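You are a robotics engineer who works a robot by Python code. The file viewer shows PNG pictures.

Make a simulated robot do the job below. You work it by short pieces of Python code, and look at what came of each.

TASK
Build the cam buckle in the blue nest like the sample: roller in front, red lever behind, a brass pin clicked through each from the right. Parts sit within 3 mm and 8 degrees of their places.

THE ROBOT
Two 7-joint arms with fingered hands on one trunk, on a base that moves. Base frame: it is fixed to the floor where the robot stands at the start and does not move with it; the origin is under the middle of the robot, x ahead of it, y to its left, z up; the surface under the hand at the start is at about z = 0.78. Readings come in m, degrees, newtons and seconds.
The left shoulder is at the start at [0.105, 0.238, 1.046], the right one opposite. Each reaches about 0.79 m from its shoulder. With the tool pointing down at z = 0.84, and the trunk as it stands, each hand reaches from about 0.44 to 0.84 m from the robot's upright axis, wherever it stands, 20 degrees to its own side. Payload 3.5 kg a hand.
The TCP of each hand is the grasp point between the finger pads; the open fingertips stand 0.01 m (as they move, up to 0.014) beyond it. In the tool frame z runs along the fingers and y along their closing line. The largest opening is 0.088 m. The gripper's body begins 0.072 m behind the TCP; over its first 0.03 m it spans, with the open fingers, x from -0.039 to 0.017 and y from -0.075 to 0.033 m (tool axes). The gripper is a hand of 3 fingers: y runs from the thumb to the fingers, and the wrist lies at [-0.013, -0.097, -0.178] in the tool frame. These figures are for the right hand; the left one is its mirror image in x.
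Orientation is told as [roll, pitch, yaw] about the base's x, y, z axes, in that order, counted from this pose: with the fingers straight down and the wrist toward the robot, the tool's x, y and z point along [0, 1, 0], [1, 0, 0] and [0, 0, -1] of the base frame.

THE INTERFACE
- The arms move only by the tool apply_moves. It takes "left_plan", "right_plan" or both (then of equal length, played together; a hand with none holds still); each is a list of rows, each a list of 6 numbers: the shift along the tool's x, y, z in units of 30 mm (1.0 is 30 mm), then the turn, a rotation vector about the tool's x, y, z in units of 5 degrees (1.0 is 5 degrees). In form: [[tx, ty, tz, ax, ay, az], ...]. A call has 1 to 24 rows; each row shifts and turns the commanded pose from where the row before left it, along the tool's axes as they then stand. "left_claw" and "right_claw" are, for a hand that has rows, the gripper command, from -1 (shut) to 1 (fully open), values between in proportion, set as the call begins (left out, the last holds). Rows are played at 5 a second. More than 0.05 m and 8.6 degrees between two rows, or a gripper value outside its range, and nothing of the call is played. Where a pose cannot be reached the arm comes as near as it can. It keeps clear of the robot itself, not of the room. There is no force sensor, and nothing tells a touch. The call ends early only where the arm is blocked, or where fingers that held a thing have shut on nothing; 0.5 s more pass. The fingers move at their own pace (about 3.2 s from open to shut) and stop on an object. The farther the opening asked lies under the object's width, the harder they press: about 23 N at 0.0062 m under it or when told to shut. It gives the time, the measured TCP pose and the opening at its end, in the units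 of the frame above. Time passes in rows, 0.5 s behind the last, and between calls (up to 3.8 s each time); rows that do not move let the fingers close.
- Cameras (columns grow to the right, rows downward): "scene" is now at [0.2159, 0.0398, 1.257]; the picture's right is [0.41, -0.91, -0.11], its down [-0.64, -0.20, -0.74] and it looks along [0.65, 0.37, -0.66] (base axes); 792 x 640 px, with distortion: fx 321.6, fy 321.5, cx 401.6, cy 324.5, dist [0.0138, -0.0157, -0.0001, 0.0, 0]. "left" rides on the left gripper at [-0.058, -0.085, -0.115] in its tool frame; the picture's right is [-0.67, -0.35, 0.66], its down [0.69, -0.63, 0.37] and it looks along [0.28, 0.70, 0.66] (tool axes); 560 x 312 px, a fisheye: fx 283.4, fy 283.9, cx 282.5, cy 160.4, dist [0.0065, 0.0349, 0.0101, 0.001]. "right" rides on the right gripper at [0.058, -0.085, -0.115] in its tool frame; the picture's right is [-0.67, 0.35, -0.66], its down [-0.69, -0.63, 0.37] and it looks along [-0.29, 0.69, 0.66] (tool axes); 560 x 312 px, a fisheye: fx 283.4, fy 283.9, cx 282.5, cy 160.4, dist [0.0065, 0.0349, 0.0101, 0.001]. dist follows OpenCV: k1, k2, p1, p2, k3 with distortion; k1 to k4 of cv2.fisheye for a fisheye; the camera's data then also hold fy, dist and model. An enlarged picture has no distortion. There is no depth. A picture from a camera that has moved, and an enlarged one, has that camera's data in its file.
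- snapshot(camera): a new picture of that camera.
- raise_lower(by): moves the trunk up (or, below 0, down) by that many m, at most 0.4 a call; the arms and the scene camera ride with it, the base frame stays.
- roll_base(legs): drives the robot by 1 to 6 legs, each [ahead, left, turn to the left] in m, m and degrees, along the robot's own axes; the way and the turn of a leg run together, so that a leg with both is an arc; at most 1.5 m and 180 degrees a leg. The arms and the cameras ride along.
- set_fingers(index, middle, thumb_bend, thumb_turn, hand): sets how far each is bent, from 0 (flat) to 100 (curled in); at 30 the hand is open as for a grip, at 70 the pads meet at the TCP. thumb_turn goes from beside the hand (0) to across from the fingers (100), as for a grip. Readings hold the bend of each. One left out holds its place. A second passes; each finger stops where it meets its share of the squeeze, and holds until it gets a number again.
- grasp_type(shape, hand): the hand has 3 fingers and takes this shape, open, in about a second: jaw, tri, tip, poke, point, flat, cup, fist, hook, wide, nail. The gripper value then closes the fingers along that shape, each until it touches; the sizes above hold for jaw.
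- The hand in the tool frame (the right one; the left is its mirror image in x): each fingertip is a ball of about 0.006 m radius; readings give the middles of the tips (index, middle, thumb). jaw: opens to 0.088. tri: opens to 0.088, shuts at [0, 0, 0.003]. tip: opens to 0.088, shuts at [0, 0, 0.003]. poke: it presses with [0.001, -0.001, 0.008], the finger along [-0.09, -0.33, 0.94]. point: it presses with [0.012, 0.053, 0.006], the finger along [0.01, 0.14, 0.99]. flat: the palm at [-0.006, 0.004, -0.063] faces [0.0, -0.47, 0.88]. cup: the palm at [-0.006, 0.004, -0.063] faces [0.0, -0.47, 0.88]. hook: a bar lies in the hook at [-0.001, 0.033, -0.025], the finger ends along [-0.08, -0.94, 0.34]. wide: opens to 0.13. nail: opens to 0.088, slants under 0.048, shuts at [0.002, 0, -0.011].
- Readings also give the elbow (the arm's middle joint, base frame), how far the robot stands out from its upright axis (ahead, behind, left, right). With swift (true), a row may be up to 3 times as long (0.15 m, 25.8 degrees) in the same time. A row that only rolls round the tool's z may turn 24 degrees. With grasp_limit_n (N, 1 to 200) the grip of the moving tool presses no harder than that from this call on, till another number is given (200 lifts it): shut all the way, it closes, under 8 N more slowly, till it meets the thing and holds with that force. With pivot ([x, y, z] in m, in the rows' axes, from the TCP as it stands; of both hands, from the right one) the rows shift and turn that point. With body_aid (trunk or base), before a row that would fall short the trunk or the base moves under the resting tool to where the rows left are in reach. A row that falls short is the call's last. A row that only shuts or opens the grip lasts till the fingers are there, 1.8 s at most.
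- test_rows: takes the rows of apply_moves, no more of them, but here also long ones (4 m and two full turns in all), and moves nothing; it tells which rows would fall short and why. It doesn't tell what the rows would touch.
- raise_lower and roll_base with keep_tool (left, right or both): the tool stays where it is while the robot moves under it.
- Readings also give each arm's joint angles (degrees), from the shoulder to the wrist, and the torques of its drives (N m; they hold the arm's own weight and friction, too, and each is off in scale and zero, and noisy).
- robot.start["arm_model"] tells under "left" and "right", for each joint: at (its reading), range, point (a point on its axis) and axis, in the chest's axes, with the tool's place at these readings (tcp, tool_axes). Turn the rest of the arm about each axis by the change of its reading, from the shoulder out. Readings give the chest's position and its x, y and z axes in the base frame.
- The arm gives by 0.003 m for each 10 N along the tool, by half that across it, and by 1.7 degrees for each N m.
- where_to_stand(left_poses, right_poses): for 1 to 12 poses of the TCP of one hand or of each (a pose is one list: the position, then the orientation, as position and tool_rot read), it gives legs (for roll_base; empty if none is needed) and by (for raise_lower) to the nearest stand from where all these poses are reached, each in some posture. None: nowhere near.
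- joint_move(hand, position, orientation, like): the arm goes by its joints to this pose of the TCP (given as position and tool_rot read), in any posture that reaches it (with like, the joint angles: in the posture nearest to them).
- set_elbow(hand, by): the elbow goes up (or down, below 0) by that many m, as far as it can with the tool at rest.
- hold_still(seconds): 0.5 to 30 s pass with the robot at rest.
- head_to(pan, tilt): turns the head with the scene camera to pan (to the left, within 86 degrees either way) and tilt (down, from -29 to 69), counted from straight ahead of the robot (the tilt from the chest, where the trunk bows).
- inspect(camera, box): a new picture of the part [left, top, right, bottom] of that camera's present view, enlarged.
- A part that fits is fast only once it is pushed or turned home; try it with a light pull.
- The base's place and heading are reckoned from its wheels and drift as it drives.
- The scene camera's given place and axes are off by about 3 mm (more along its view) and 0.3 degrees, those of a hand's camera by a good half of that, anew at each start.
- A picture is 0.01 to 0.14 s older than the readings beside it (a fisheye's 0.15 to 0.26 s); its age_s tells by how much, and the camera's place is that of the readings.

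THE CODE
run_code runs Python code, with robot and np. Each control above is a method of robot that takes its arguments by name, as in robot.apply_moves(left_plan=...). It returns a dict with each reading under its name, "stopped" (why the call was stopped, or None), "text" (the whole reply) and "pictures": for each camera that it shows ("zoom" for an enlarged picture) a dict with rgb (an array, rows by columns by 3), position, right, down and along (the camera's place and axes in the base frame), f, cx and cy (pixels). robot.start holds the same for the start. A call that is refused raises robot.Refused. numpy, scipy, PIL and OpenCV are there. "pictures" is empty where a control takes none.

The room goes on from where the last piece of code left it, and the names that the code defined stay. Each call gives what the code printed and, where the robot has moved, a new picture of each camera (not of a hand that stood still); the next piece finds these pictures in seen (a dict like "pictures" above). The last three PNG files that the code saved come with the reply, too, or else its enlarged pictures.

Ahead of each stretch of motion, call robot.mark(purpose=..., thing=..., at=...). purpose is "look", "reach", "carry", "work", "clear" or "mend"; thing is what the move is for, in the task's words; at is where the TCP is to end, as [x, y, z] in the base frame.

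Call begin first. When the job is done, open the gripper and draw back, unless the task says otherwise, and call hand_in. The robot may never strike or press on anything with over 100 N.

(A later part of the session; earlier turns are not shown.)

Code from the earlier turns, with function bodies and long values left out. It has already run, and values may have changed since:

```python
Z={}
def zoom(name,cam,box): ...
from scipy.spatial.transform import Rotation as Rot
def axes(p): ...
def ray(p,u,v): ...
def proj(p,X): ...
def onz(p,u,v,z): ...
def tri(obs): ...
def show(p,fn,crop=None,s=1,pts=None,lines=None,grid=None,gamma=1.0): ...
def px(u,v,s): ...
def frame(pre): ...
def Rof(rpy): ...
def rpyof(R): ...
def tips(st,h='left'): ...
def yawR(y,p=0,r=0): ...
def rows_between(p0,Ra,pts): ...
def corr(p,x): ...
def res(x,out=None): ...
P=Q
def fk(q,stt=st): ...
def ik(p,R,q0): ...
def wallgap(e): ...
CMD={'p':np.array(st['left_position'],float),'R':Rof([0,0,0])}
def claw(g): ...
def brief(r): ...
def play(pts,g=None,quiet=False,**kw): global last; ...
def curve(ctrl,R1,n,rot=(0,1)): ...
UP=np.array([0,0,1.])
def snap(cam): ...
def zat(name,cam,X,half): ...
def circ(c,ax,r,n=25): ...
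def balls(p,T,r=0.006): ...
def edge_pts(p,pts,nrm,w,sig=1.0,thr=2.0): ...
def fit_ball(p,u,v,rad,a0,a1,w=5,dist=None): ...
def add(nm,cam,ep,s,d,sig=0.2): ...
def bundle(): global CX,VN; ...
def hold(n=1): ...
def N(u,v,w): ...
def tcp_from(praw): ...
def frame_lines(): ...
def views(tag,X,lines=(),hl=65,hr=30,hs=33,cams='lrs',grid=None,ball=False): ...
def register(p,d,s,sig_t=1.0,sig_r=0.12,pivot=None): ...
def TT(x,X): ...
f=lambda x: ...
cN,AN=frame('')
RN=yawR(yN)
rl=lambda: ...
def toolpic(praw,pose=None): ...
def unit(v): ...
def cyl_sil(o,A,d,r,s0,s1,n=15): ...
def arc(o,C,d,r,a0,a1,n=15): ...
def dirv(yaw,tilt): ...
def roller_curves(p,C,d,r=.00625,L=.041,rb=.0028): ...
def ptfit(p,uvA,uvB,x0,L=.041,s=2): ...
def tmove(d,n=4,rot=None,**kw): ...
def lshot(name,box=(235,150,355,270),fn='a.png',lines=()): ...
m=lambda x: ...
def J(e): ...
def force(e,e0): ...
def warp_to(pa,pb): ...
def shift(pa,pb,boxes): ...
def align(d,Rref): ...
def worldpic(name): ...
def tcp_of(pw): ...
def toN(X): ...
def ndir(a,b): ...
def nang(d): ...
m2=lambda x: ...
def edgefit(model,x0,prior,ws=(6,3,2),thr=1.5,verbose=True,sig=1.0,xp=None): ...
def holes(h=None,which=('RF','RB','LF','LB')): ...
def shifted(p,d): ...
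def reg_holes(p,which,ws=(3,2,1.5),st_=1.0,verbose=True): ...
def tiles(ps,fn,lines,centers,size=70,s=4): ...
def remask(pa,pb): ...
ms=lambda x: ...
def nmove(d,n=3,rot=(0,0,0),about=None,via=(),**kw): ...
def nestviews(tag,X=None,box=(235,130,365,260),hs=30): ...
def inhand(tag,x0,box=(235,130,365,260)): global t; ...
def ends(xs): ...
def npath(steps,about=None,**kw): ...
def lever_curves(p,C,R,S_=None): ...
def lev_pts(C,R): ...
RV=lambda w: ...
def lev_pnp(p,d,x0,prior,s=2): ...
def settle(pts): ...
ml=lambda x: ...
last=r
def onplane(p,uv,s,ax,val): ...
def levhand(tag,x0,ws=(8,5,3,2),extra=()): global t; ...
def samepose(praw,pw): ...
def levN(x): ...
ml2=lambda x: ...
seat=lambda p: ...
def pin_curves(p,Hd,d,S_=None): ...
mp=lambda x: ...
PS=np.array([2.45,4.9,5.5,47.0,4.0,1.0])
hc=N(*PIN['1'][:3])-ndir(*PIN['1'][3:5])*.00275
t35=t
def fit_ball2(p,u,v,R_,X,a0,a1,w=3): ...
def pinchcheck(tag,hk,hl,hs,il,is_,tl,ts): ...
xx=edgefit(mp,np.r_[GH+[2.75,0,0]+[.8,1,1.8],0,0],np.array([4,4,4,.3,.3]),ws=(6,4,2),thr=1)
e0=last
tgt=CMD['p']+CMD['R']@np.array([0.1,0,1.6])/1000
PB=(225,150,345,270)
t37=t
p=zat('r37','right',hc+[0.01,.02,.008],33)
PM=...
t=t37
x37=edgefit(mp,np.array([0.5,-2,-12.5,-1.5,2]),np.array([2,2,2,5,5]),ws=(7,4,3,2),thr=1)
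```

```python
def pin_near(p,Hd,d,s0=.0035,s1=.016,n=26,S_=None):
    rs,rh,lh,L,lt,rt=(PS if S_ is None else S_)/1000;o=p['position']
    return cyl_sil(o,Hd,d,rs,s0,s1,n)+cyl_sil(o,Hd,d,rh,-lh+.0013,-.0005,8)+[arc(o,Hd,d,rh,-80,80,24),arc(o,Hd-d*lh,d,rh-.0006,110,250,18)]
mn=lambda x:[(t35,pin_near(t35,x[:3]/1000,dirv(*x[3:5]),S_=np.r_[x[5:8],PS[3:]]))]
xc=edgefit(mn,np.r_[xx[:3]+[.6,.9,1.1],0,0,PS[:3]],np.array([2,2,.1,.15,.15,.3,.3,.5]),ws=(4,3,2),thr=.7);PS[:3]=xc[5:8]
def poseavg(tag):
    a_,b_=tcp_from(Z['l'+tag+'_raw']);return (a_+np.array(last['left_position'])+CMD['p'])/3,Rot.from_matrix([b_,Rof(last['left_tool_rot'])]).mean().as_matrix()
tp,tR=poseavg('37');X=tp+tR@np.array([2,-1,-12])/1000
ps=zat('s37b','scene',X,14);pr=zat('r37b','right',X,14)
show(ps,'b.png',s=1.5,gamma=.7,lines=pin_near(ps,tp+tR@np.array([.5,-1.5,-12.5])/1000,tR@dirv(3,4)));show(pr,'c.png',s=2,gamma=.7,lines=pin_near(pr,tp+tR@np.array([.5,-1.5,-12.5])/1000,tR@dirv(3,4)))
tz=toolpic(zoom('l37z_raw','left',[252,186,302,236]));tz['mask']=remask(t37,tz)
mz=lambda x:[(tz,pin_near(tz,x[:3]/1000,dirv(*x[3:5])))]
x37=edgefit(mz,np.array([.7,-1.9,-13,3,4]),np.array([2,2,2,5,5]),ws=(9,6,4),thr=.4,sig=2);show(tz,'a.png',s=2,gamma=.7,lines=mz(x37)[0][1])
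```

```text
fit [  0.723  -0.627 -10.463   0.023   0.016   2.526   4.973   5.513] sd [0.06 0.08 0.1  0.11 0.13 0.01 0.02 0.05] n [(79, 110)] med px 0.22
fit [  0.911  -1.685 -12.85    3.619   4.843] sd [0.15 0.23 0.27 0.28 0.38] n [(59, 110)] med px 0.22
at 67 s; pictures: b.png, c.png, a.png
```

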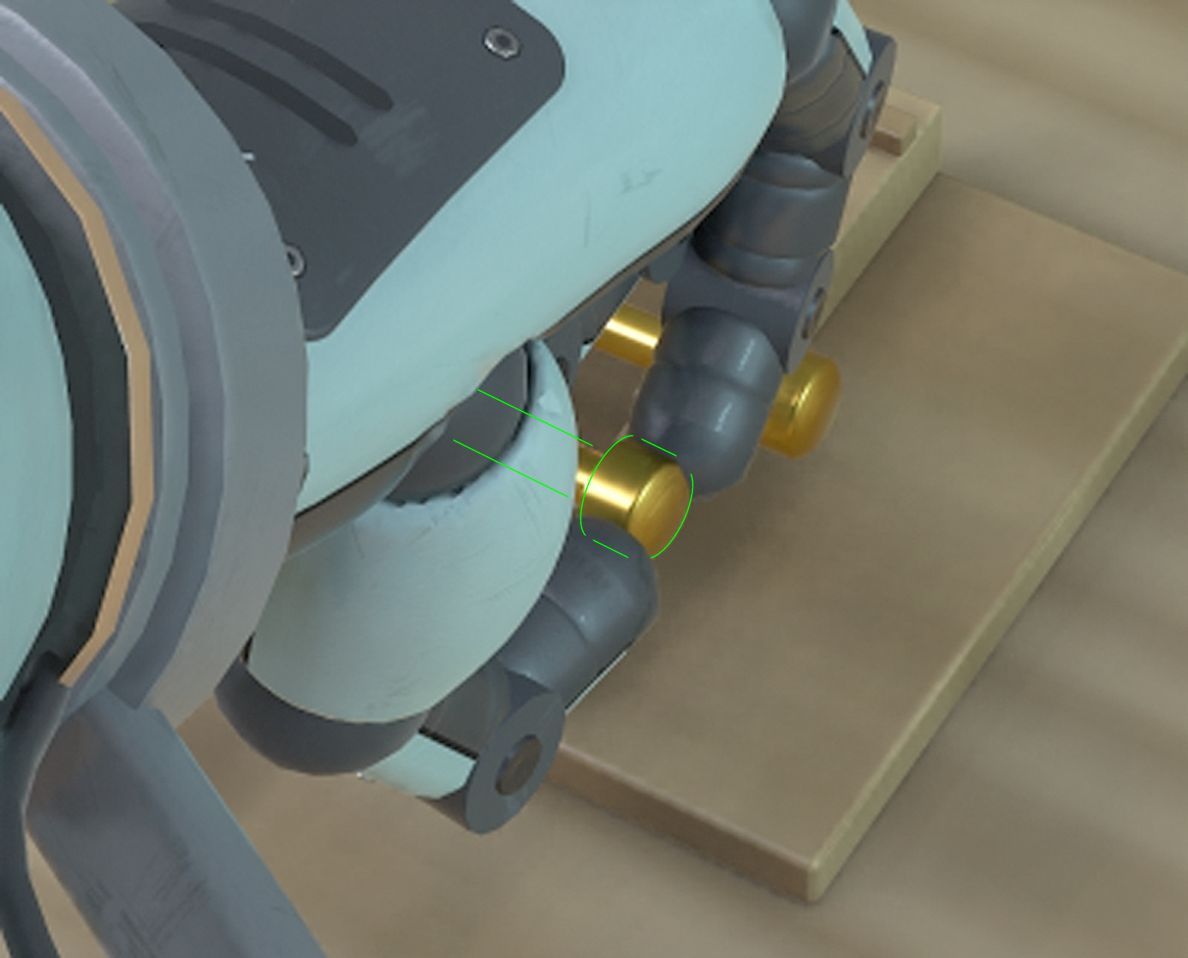

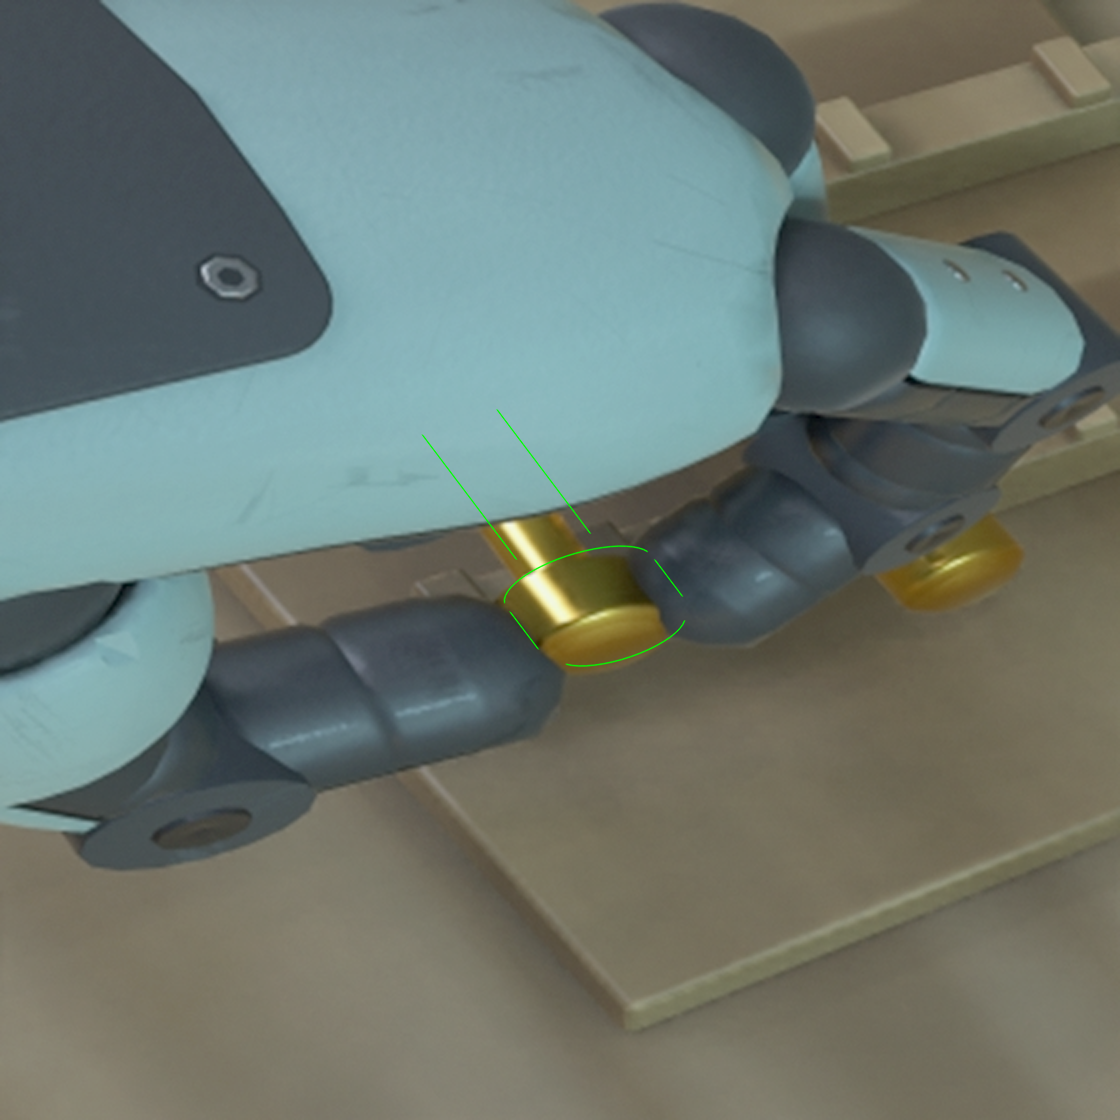

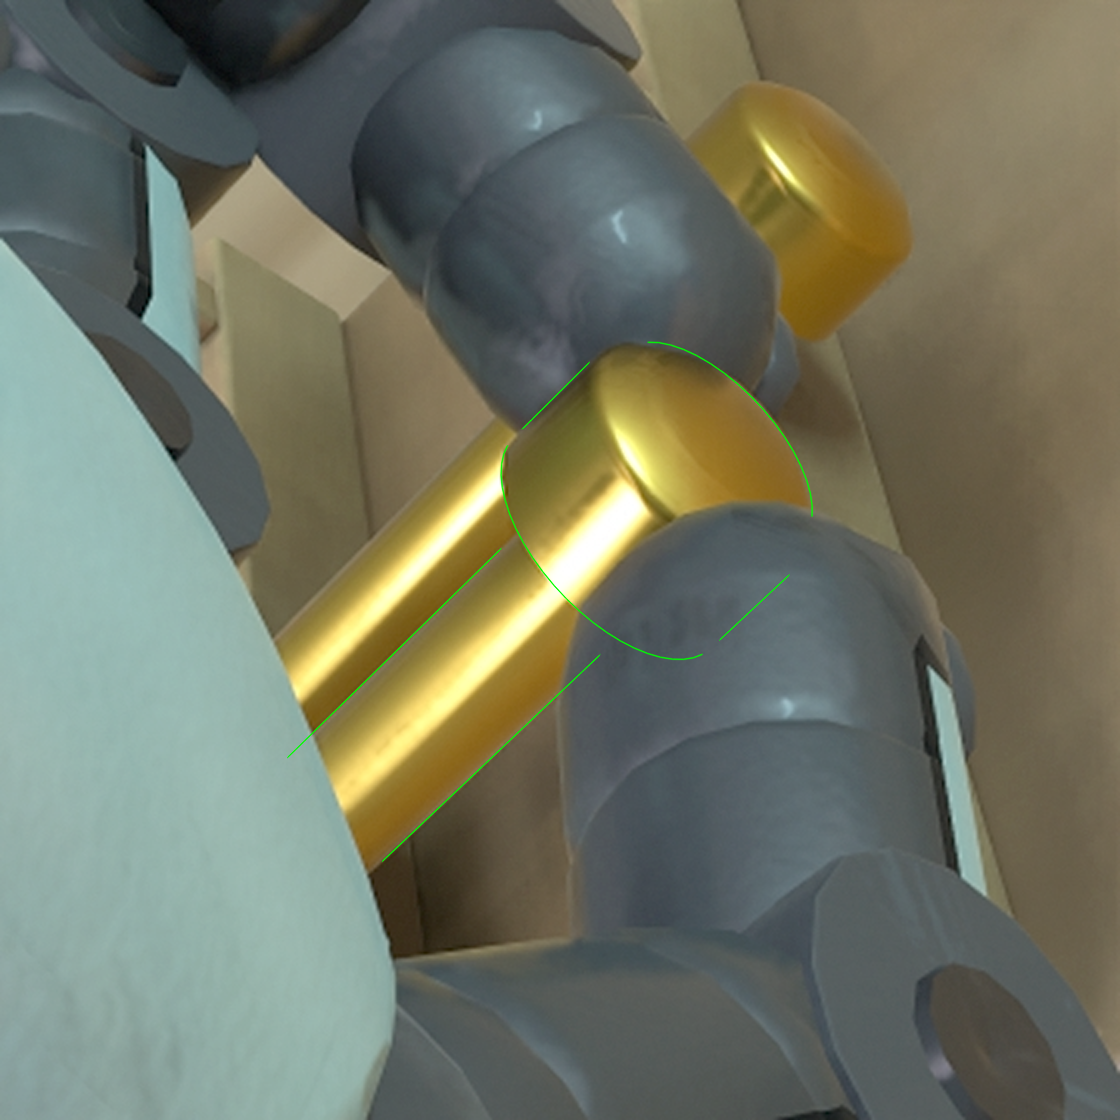

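```python
CMD['p']=CMD['p']+np.array([-.0008,0,-.0003])
R1=align(dirv(*x37[3:5]),RN@RV([-5,0,0]));tgt=N(-27.45,-80,-9.5)-R1@(x37[:3]/1000);print(rpyof(R1))
pts=settle(curve([CMD['p']+UP*0.035,tgt+AN@np.array([.015,-.035,.015]),tgt],R1,13,rot=(0.05,.9)))
print([toN(q[0]).round(0).tolist() for q in pts])
r=play(pts)
ZB=[252,186,302,236]
def pinhand(tag,x0,fn='a.png',mask=None):
    global tz
    tz=toolpic(zoom('l'+tag+'z_raw','left',ZB));tz['mask']=remask(t37,tz) if mask is None else mask;Z['tz'+tag]=tz
    x=edgefit(mz,x0,np.array([2,2,2,5,5]),ws=(14,9,6,4),thr=.4,sig=2)
    if fn: show(tz,fn,s=2,gamma=.7,lines=mz(x)[0][1])
    return x
x38=pinhand('38',x37)
lw,sw=nestviews('38',X=N(-20,-50,-5),box=(170,100,380,310),hs=38)
tp,tR=tcp_of(lw);pl_=lambda p,x:pin_curves(p,tp+tR@x[:3]/1000,tR@dirv(*x[3:5]))
show(lw,'b.png',s=2,gamma=.6,lines=frame_lines()+pl_(lw,x38));show(sw,'c.png',s=1.5,gamma=.6,lines=frame_lines()+pl_(sw,x38))
```

```text
[ 4.5185 -5.1423 -8.6406]
[[95.0, -158.0, -33.0], [93.0, -157.0, -27.0], [86.0, -154.0, -20.0], [74.0, -149.0, -15.0], [59.0, -142.0, -12.0], [43.0, -133.0, -10.0], [26.0, -124.0, -10.0], [10.0, -114.0, -12.0], [-3.0, -104.0, -14.0], [-13.0, -95.0, -16.0], [-20.0, -87.0, -19.0], [-24.0, -82.0, -21.0], [-25.0, -80.0, -22.0], [-25.0, -80.0, -22.0]]
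stopped None t 69.5 pos [0.5702, 0.204, 0.8118] rot [4.6, -5.1, -8.8] gap 0.0058 bend [75.0, 100.0, 50.0, 100.0]
 cmd [0.5717 0.2027 0.8132] [ 4.52 -5.14 -8.64] err mm [-1.5  1.3 -1.4]
 tips [[-0.0027, 0.0068, -0.011], [0.0074, -0.0016, -0.0489], [-0.0024, -0.01, -0.011]] elbow [0.2902, 0.4508, 0.9541] wall 0.11
 q [31.6, 72.3, -22.0, 136.5, 64.2, -89.4, 78.7] tau [5.9, 7.41, 6.55, 1.52, -0.36, 0.12, 0.05] chest [0.1482, -0.0584, 1.0528] base [0.0954, -0.0611, 0.0]
fit [  1.117  -1.099 -12.161   2.843   6.004] sd [0.13 0.22 0.25 0.25 0.36] n [(61, 110)] med px 0.04
at 70 s; pictures: scene, left, a.png, b.png, c.png
```

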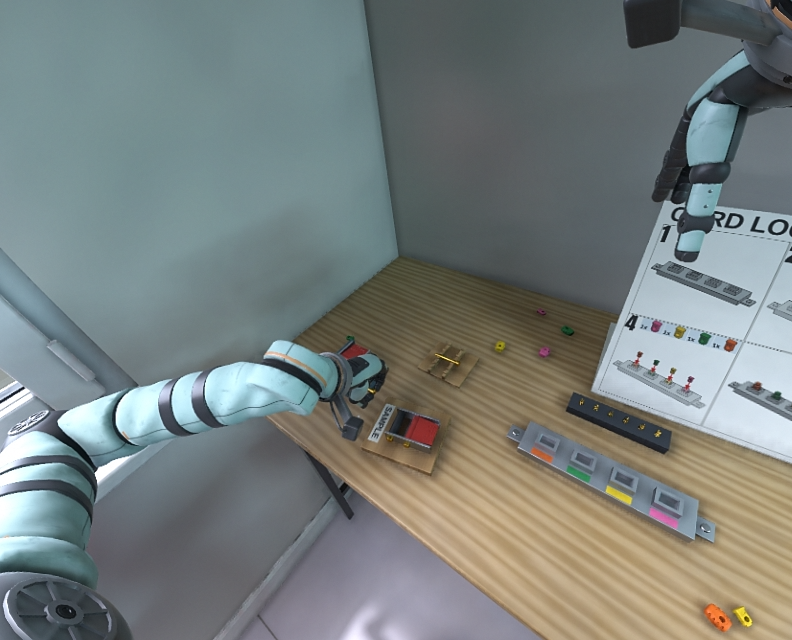

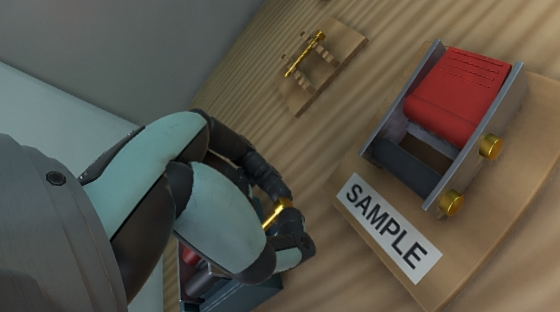

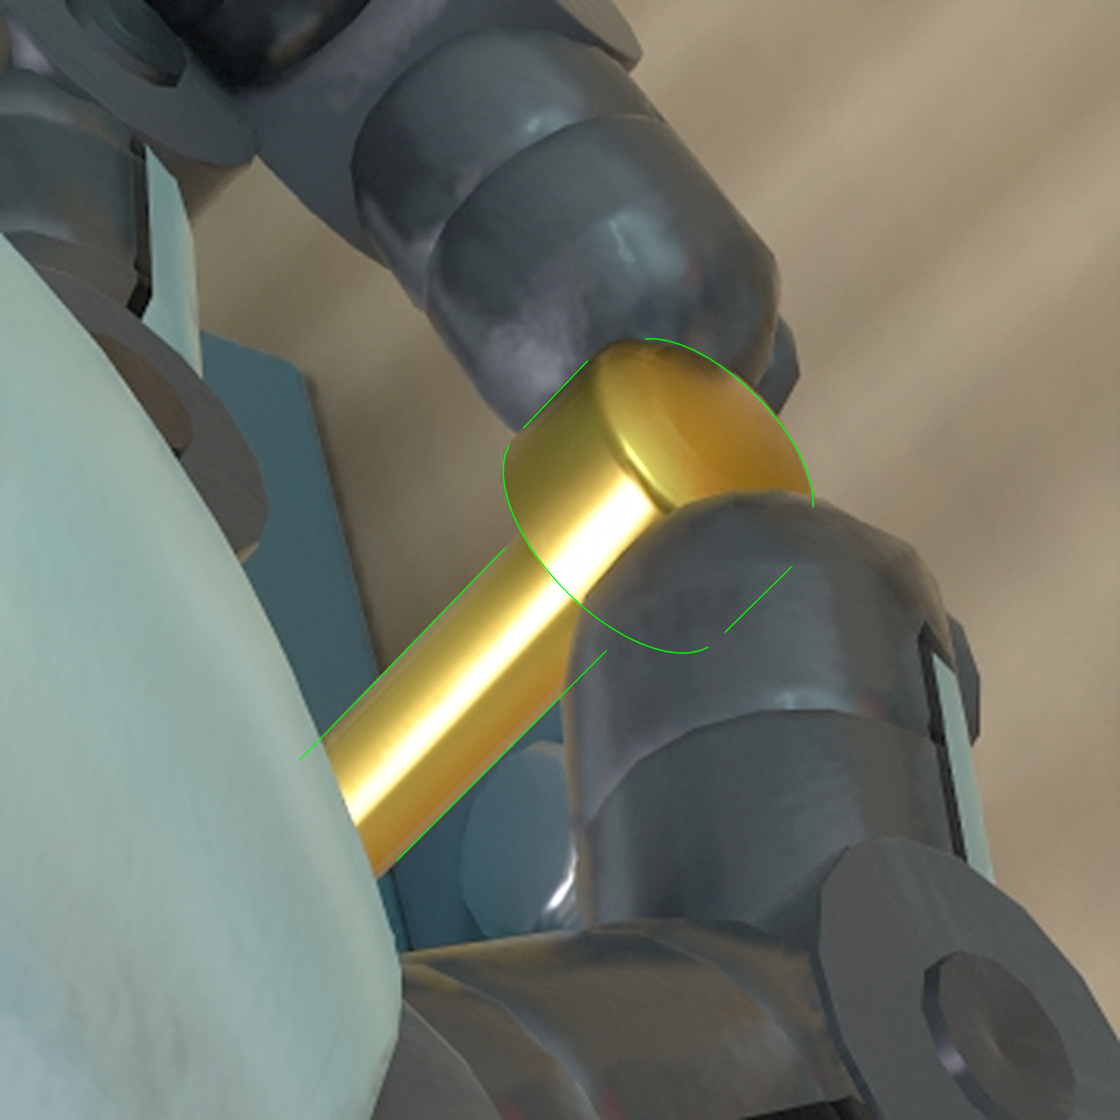

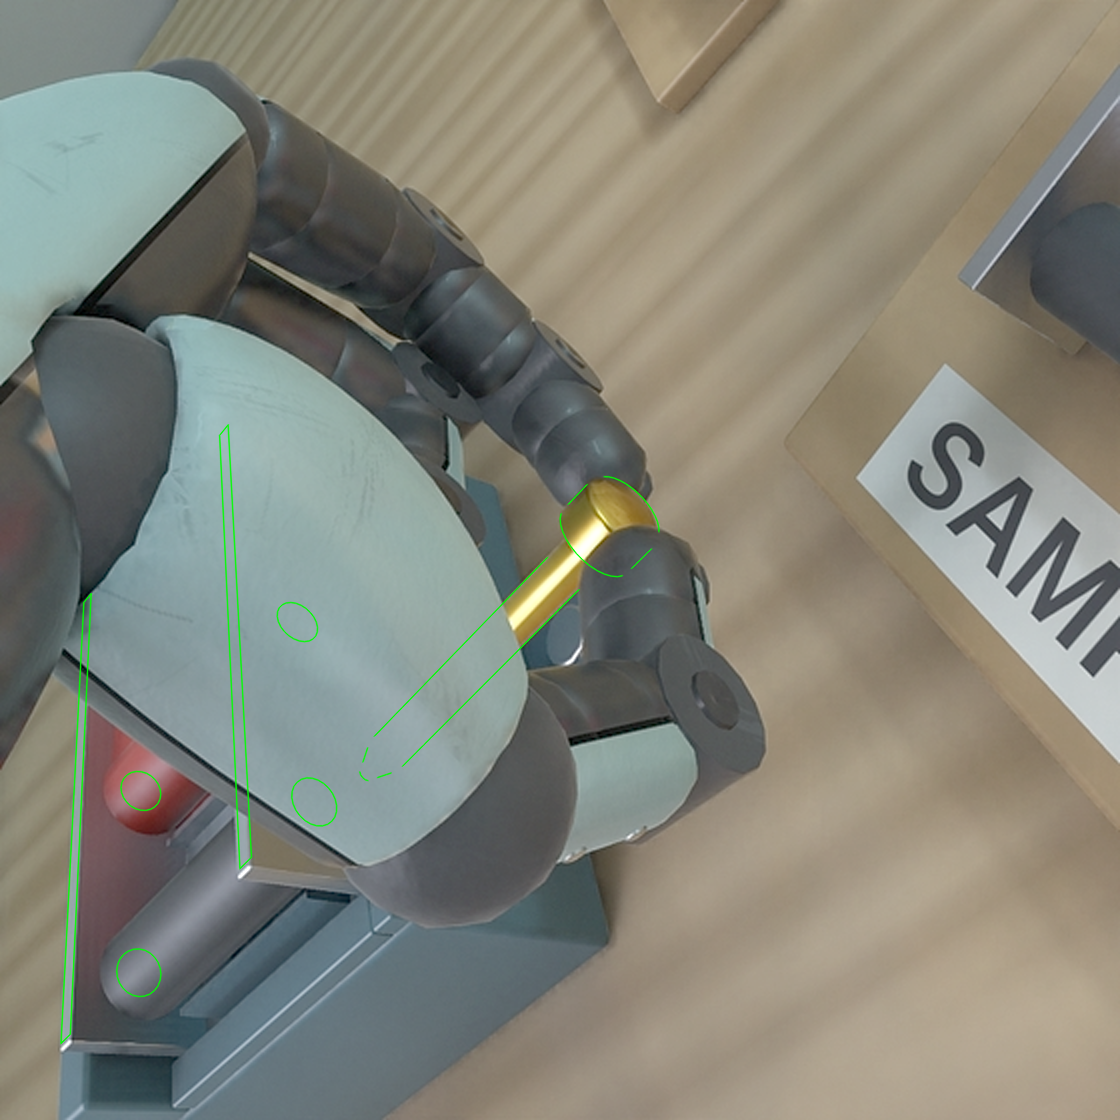

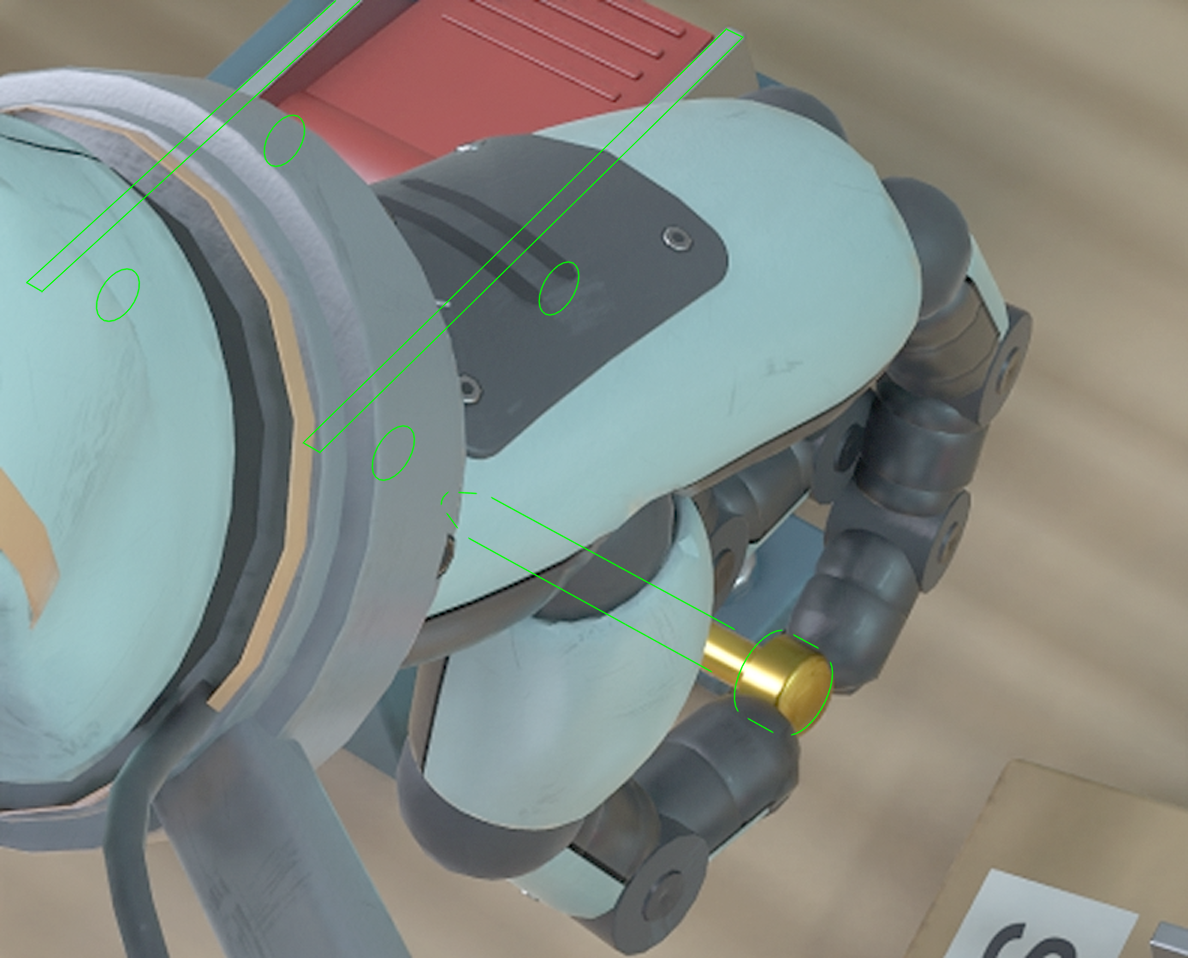

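```python
import inspect as _i
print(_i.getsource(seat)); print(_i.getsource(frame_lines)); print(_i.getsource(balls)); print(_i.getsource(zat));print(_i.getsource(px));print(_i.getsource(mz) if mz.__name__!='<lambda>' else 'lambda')
for k in P: print(k,toN(P[k]).round(1))
p=robot.snapshot(camera='left')['pictures']['left'];show(p,'a.png',s=2,gamma=.7)
p=robot.snapshot(camera='scene')['pictures']['scene'];show(p,'b.png',s=1.5,gamma=.8)
show(lw,'c.png',s=2,gamma=.7,lines=frame_lines())
```

```text
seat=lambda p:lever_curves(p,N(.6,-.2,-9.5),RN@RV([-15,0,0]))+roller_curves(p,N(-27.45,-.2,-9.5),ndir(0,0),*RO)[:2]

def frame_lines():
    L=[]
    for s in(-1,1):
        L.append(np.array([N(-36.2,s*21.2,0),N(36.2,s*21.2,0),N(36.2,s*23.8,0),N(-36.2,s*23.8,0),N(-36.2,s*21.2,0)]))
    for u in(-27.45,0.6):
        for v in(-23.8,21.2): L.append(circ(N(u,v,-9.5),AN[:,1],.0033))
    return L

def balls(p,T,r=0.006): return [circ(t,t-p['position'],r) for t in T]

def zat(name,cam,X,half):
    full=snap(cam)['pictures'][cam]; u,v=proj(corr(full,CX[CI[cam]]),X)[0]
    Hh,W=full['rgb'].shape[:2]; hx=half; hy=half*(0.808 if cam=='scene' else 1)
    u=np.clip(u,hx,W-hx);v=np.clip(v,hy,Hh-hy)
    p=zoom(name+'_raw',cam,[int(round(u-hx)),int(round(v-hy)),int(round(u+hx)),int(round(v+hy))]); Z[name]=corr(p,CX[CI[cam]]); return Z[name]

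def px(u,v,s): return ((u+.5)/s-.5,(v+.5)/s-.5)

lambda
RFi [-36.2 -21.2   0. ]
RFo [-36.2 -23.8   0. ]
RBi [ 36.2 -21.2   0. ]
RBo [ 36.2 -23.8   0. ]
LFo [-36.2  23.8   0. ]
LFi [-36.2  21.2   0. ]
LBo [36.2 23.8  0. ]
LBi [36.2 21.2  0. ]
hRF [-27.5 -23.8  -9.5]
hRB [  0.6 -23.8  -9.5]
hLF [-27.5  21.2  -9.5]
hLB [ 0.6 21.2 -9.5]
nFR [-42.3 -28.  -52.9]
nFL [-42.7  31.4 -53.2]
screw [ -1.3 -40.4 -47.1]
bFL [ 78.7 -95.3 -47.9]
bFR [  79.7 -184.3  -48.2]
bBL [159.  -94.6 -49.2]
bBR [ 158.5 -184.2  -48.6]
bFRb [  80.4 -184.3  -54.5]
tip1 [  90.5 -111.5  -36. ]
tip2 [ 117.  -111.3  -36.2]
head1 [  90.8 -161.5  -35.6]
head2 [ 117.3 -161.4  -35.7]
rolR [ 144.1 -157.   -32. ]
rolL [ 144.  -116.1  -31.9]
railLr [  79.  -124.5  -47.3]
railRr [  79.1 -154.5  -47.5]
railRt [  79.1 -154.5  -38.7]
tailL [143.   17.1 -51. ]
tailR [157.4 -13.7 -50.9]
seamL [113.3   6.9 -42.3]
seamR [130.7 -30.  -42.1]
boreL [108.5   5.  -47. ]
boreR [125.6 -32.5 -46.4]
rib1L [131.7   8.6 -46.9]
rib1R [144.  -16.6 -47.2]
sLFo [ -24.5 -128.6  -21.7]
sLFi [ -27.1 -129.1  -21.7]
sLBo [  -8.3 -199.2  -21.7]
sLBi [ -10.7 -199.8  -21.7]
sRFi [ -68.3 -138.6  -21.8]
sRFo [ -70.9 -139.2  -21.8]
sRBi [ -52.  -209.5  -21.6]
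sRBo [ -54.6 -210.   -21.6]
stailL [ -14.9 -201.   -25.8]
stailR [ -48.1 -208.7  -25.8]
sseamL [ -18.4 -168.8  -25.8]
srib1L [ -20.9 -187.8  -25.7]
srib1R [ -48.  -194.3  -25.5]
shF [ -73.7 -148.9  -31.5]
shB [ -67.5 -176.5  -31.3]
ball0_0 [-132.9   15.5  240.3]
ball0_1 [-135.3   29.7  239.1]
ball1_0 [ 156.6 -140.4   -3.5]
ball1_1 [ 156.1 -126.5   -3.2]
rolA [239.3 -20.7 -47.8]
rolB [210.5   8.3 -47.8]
at 70 s; pictures: a.png, b.png, c.png
```

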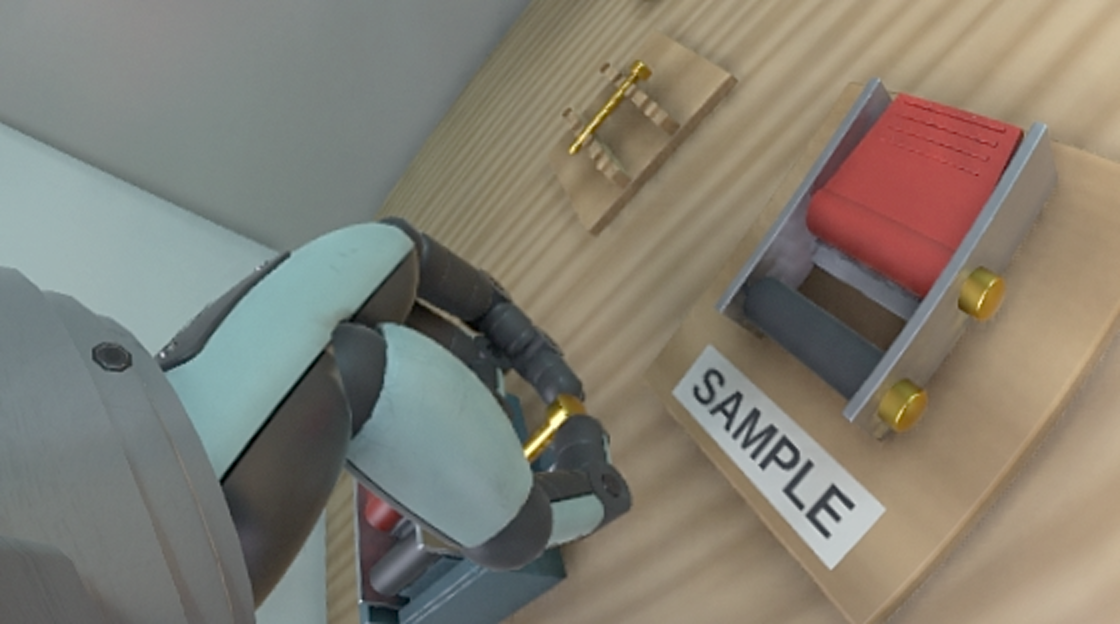

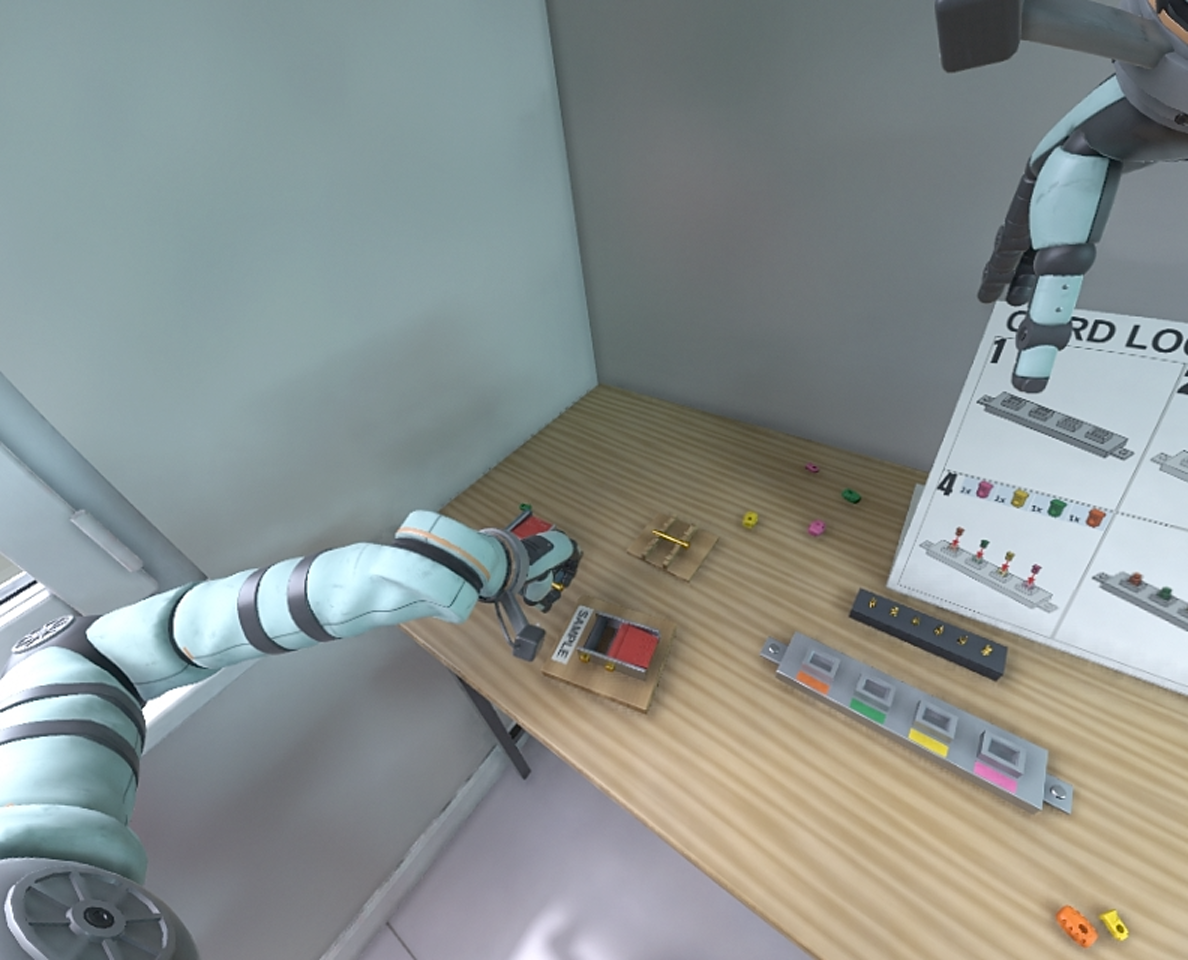

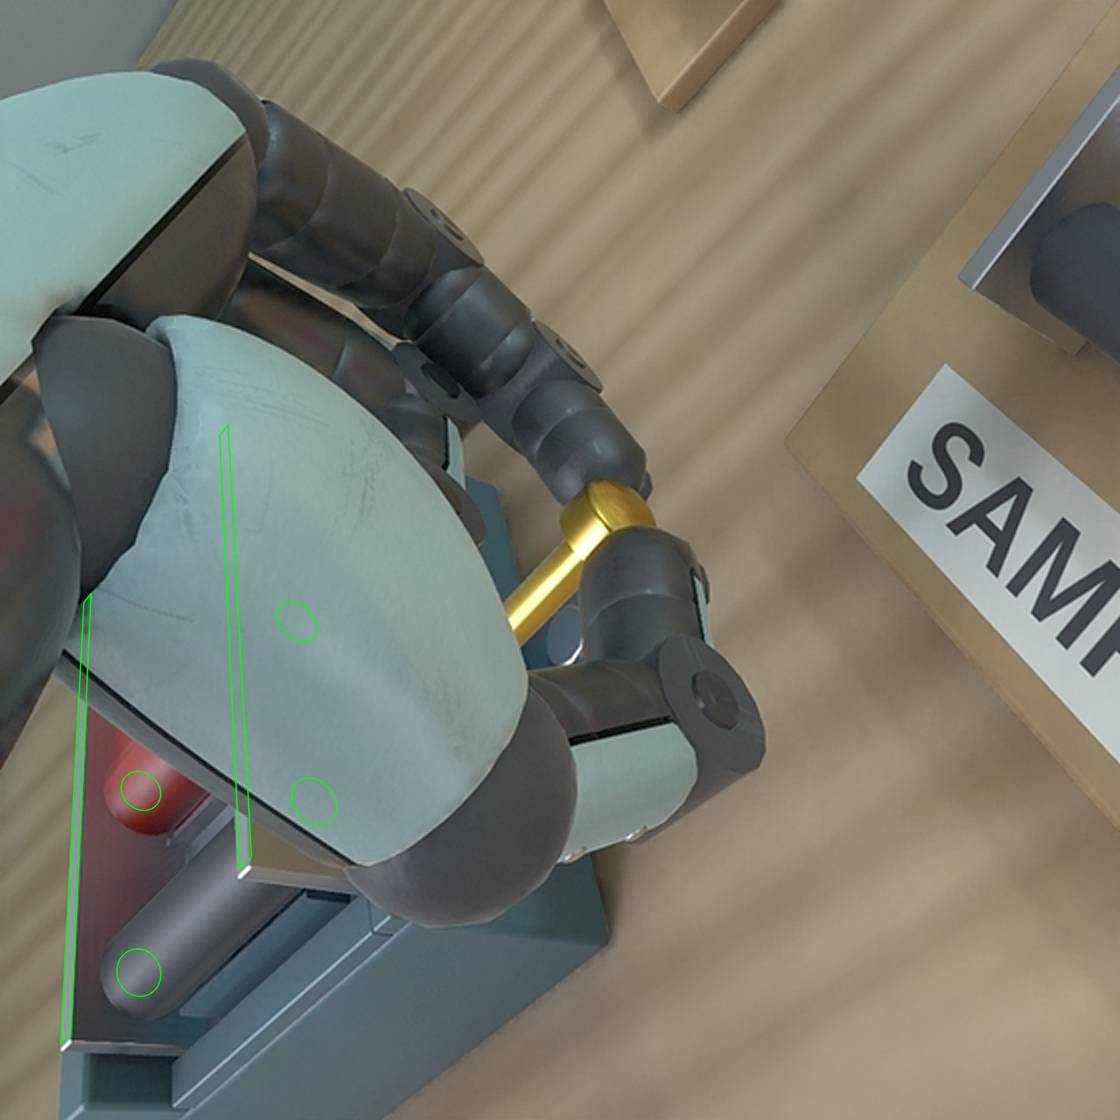

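```python
pose0=tcp_of(lw)
print(pose0[0],rpyof(pose0[1]))
la=toolpic(zoom('l39a_raw','left',[165,240,237,312]),pose0)
show(la,'a.png',s=2,gamma=.7,grid=50,pts=[P[k] for k in ['RFi','RFo','LFi','LFo']])
lb=toolpic(zoom('l39b_raw','left',[345,30,535,220]),pose0)
show(lb,'b.png',s=2,gamma=.7,pts=[P[k] for k in ['sLFo','sLFi','sLBo','sLBi','sRFi','sRFo','sRBi','sRBo']])
print((proj(la,[P[k] for k in ['RFi','RFo','LFi','LFo']])+.5)*2-.5)
print((proj(lb,[P[k] for k in ['sLFo','sLFi','sLBo','sLBi','sRFi','sRFo','sRBi','sRBo']])+.5)*2-.5)
show(sw,'c.png',s=1.5,gamma=.7,lines=frame_lines()+pin_curves(sw,pose0[0]+pose0[1]@x38[:3]/1000,pose0[1]@dirv(*x38[3:5])))
```

```text
[0.5711 0.2034 0.8125] [ 4.6049 -5.0767 -8.7191]
[[719.0062 457.336 ]
 [748.5811 428.4507]
 [284.8717 881.3478]
 [260.8936 904.7668]]
[[  54.9552  715.8603]
 [  67.5689  725.2629]
 [ 453.0192  192.7454]
 [ 473.1499  193.8788]
 [ 343.9217  928.2015]
 [ 368.3732  945.9629]
 [ 963.7115  220.7175]
 [1006.5623  223.643 ]]
at 70 s; pictures: a.png, b.png, c.png
```

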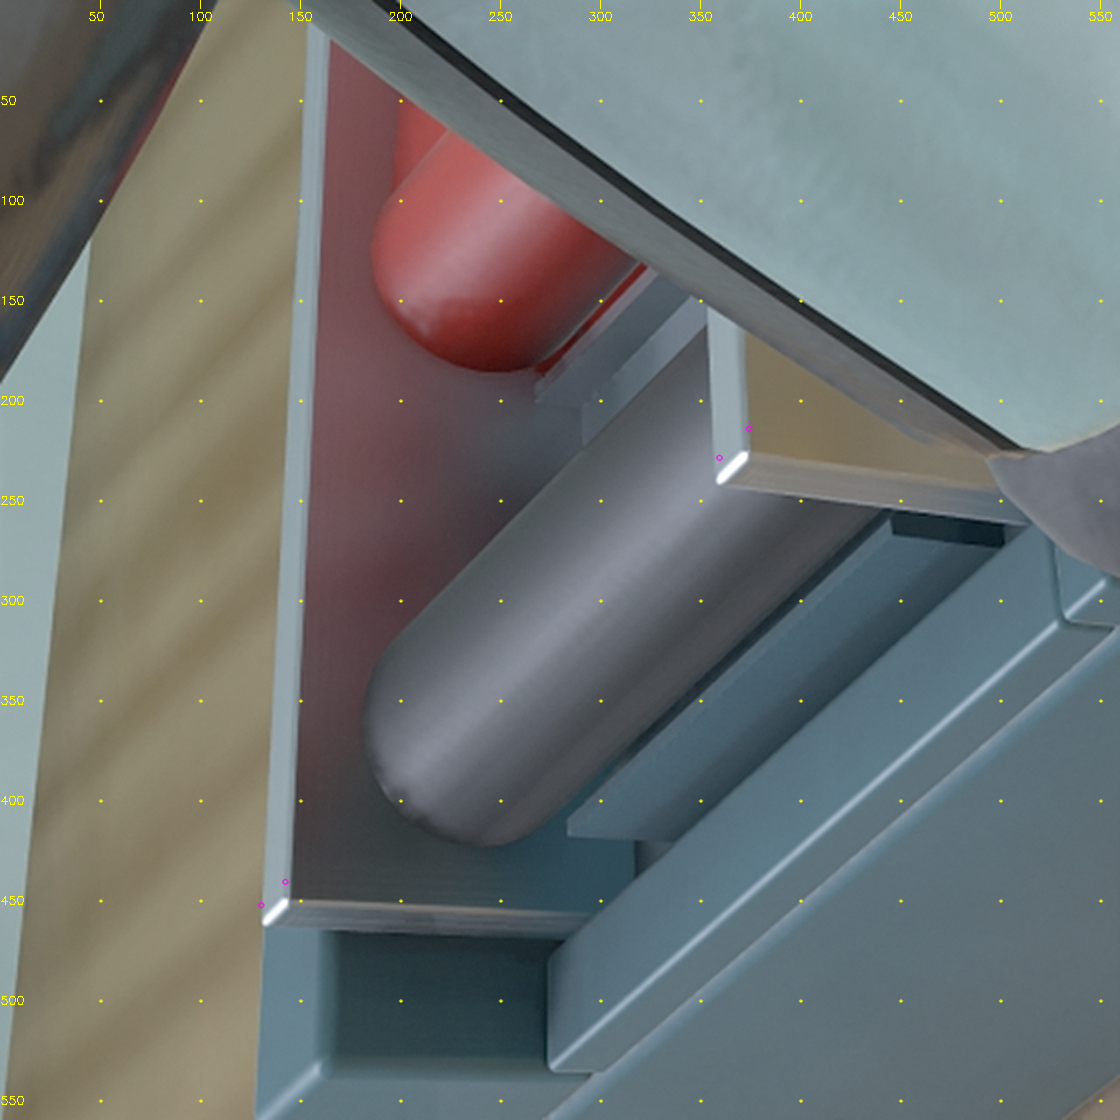

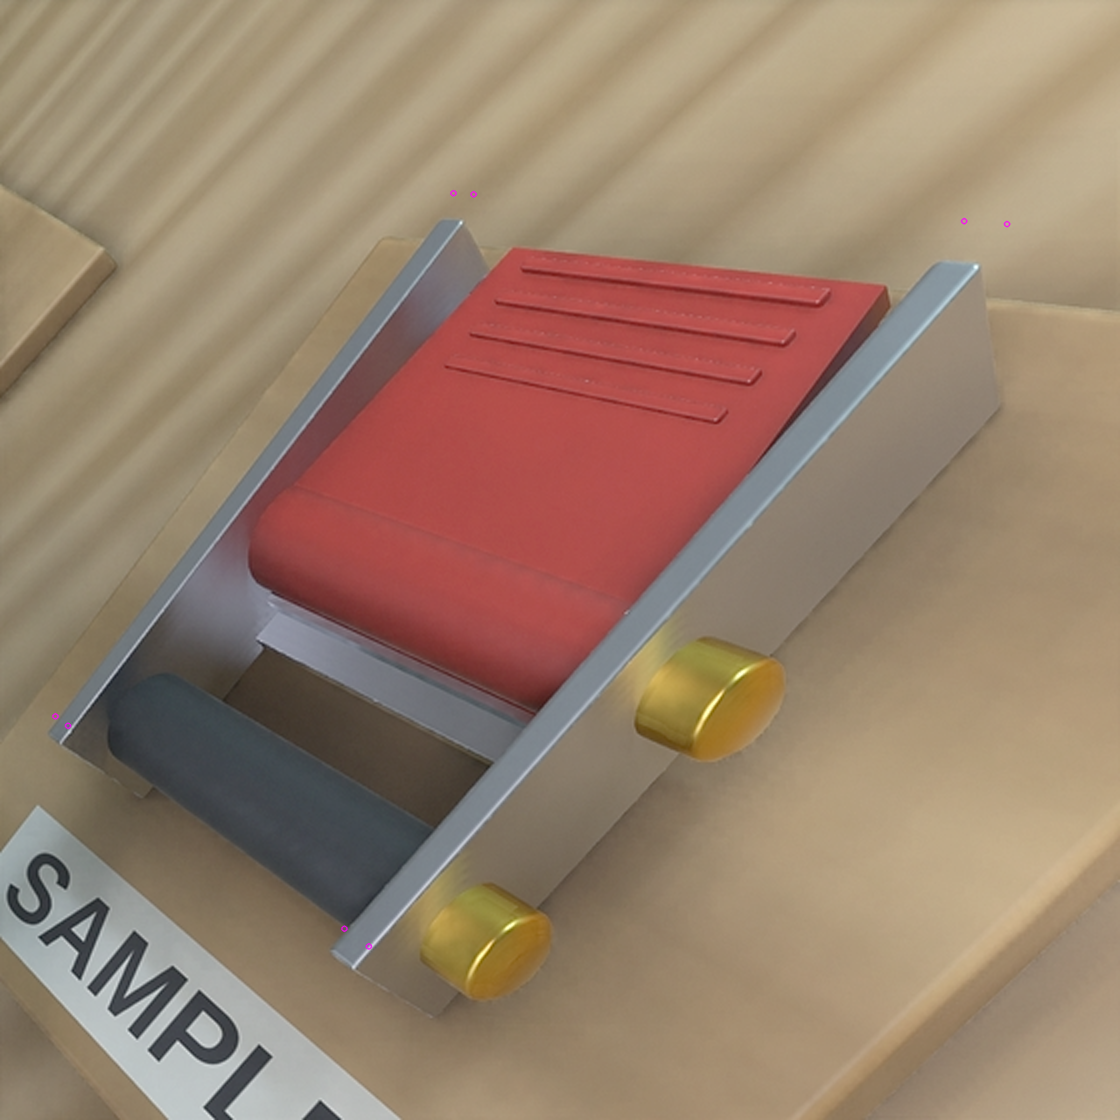

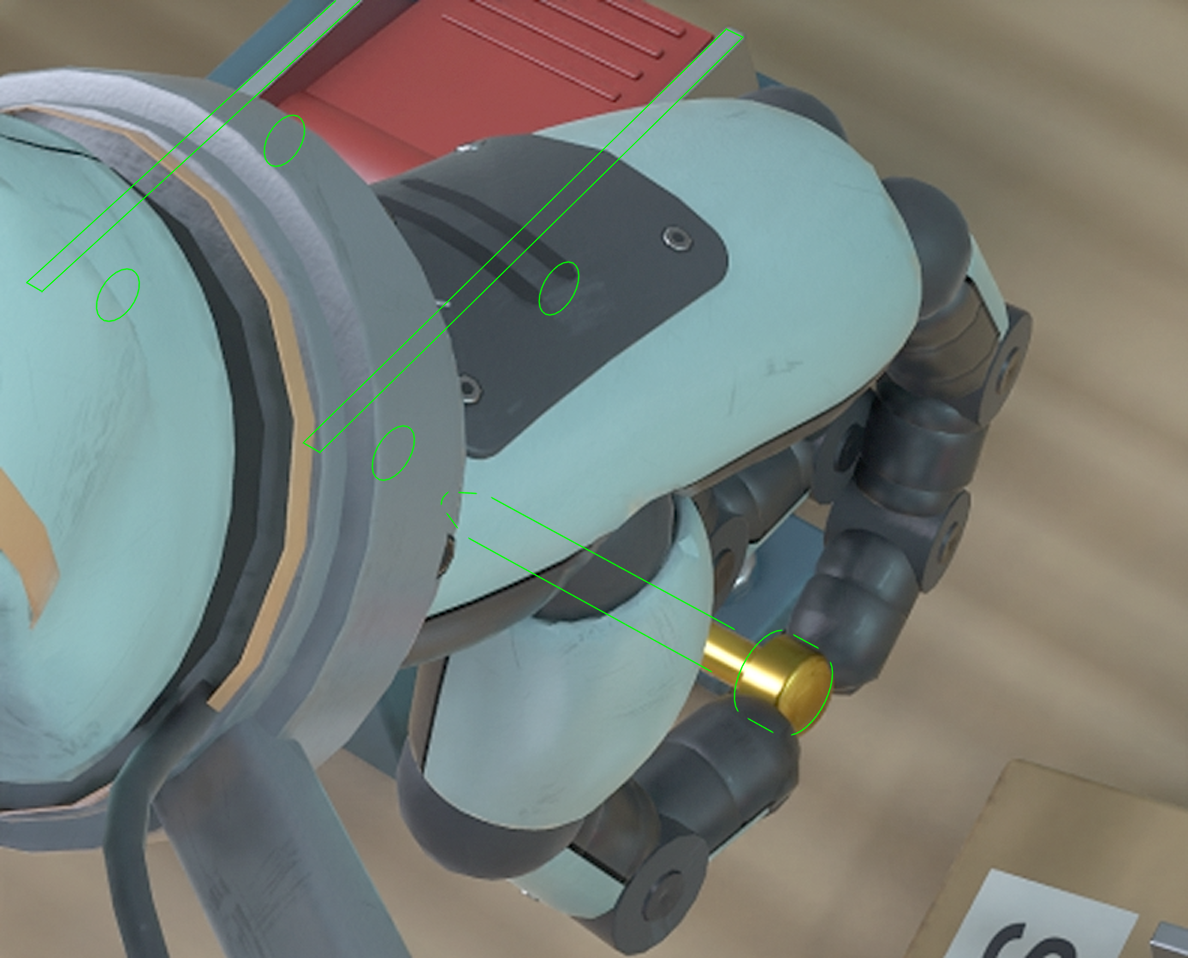

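```python
la2=register(la,[('RFi',(717,485)),('RFo',(748,452)),('LFi',(288,899)),('LFo',(263,926))],2,1.0,0.15)
def handpose(preg,p0,pose):
    # rigid correction that takes p0 to preg, applied to the hand pose
    Rc=axes(preg)@axes(p0).T
    return preg['position']+Rc@(pose[0]-p0['position']),Rc@pose[1]
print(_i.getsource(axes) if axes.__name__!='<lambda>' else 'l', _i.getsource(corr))
def pinrep(pose,x):
    H=pose[0]+pose[1]@np.array(x[:3])/1000;d=pose[1]@dirv(*x[3:5])
    print('head',toN(H).round(2),'tip',toN(H+d*.047).round(2),'ang',nang(d).round(2));return H,d
x39=pinhand('39',x38)
for ps in [(CMD['p'],CMD['R']),pose0,handpose(la2,la,pose0)]:
    pinrep(ps,x39)
```

```text
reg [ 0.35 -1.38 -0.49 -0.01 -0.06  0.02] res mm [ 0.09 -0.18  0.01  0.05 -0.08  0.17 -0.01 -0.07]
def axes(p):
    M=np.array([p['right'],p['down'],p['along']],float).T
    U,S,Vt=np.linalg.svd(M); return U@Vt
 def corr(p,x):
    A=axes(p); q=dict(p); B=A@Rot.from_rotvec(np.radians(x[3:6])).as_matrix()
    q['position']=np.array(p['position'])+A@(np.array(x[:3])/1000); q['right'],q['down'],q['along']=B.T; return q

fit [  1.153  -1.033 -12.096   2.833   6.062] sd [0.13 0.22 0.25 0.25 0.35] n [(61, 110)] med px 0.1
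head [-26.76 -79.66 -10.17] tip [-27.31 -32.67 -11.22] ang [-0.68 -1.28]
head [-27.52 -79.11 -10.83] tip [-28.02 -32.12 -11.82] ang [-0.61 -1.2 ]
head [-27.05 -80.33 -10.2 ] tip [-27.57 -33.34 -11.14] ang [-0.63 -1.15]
at 70 s; pictures: a.png
```

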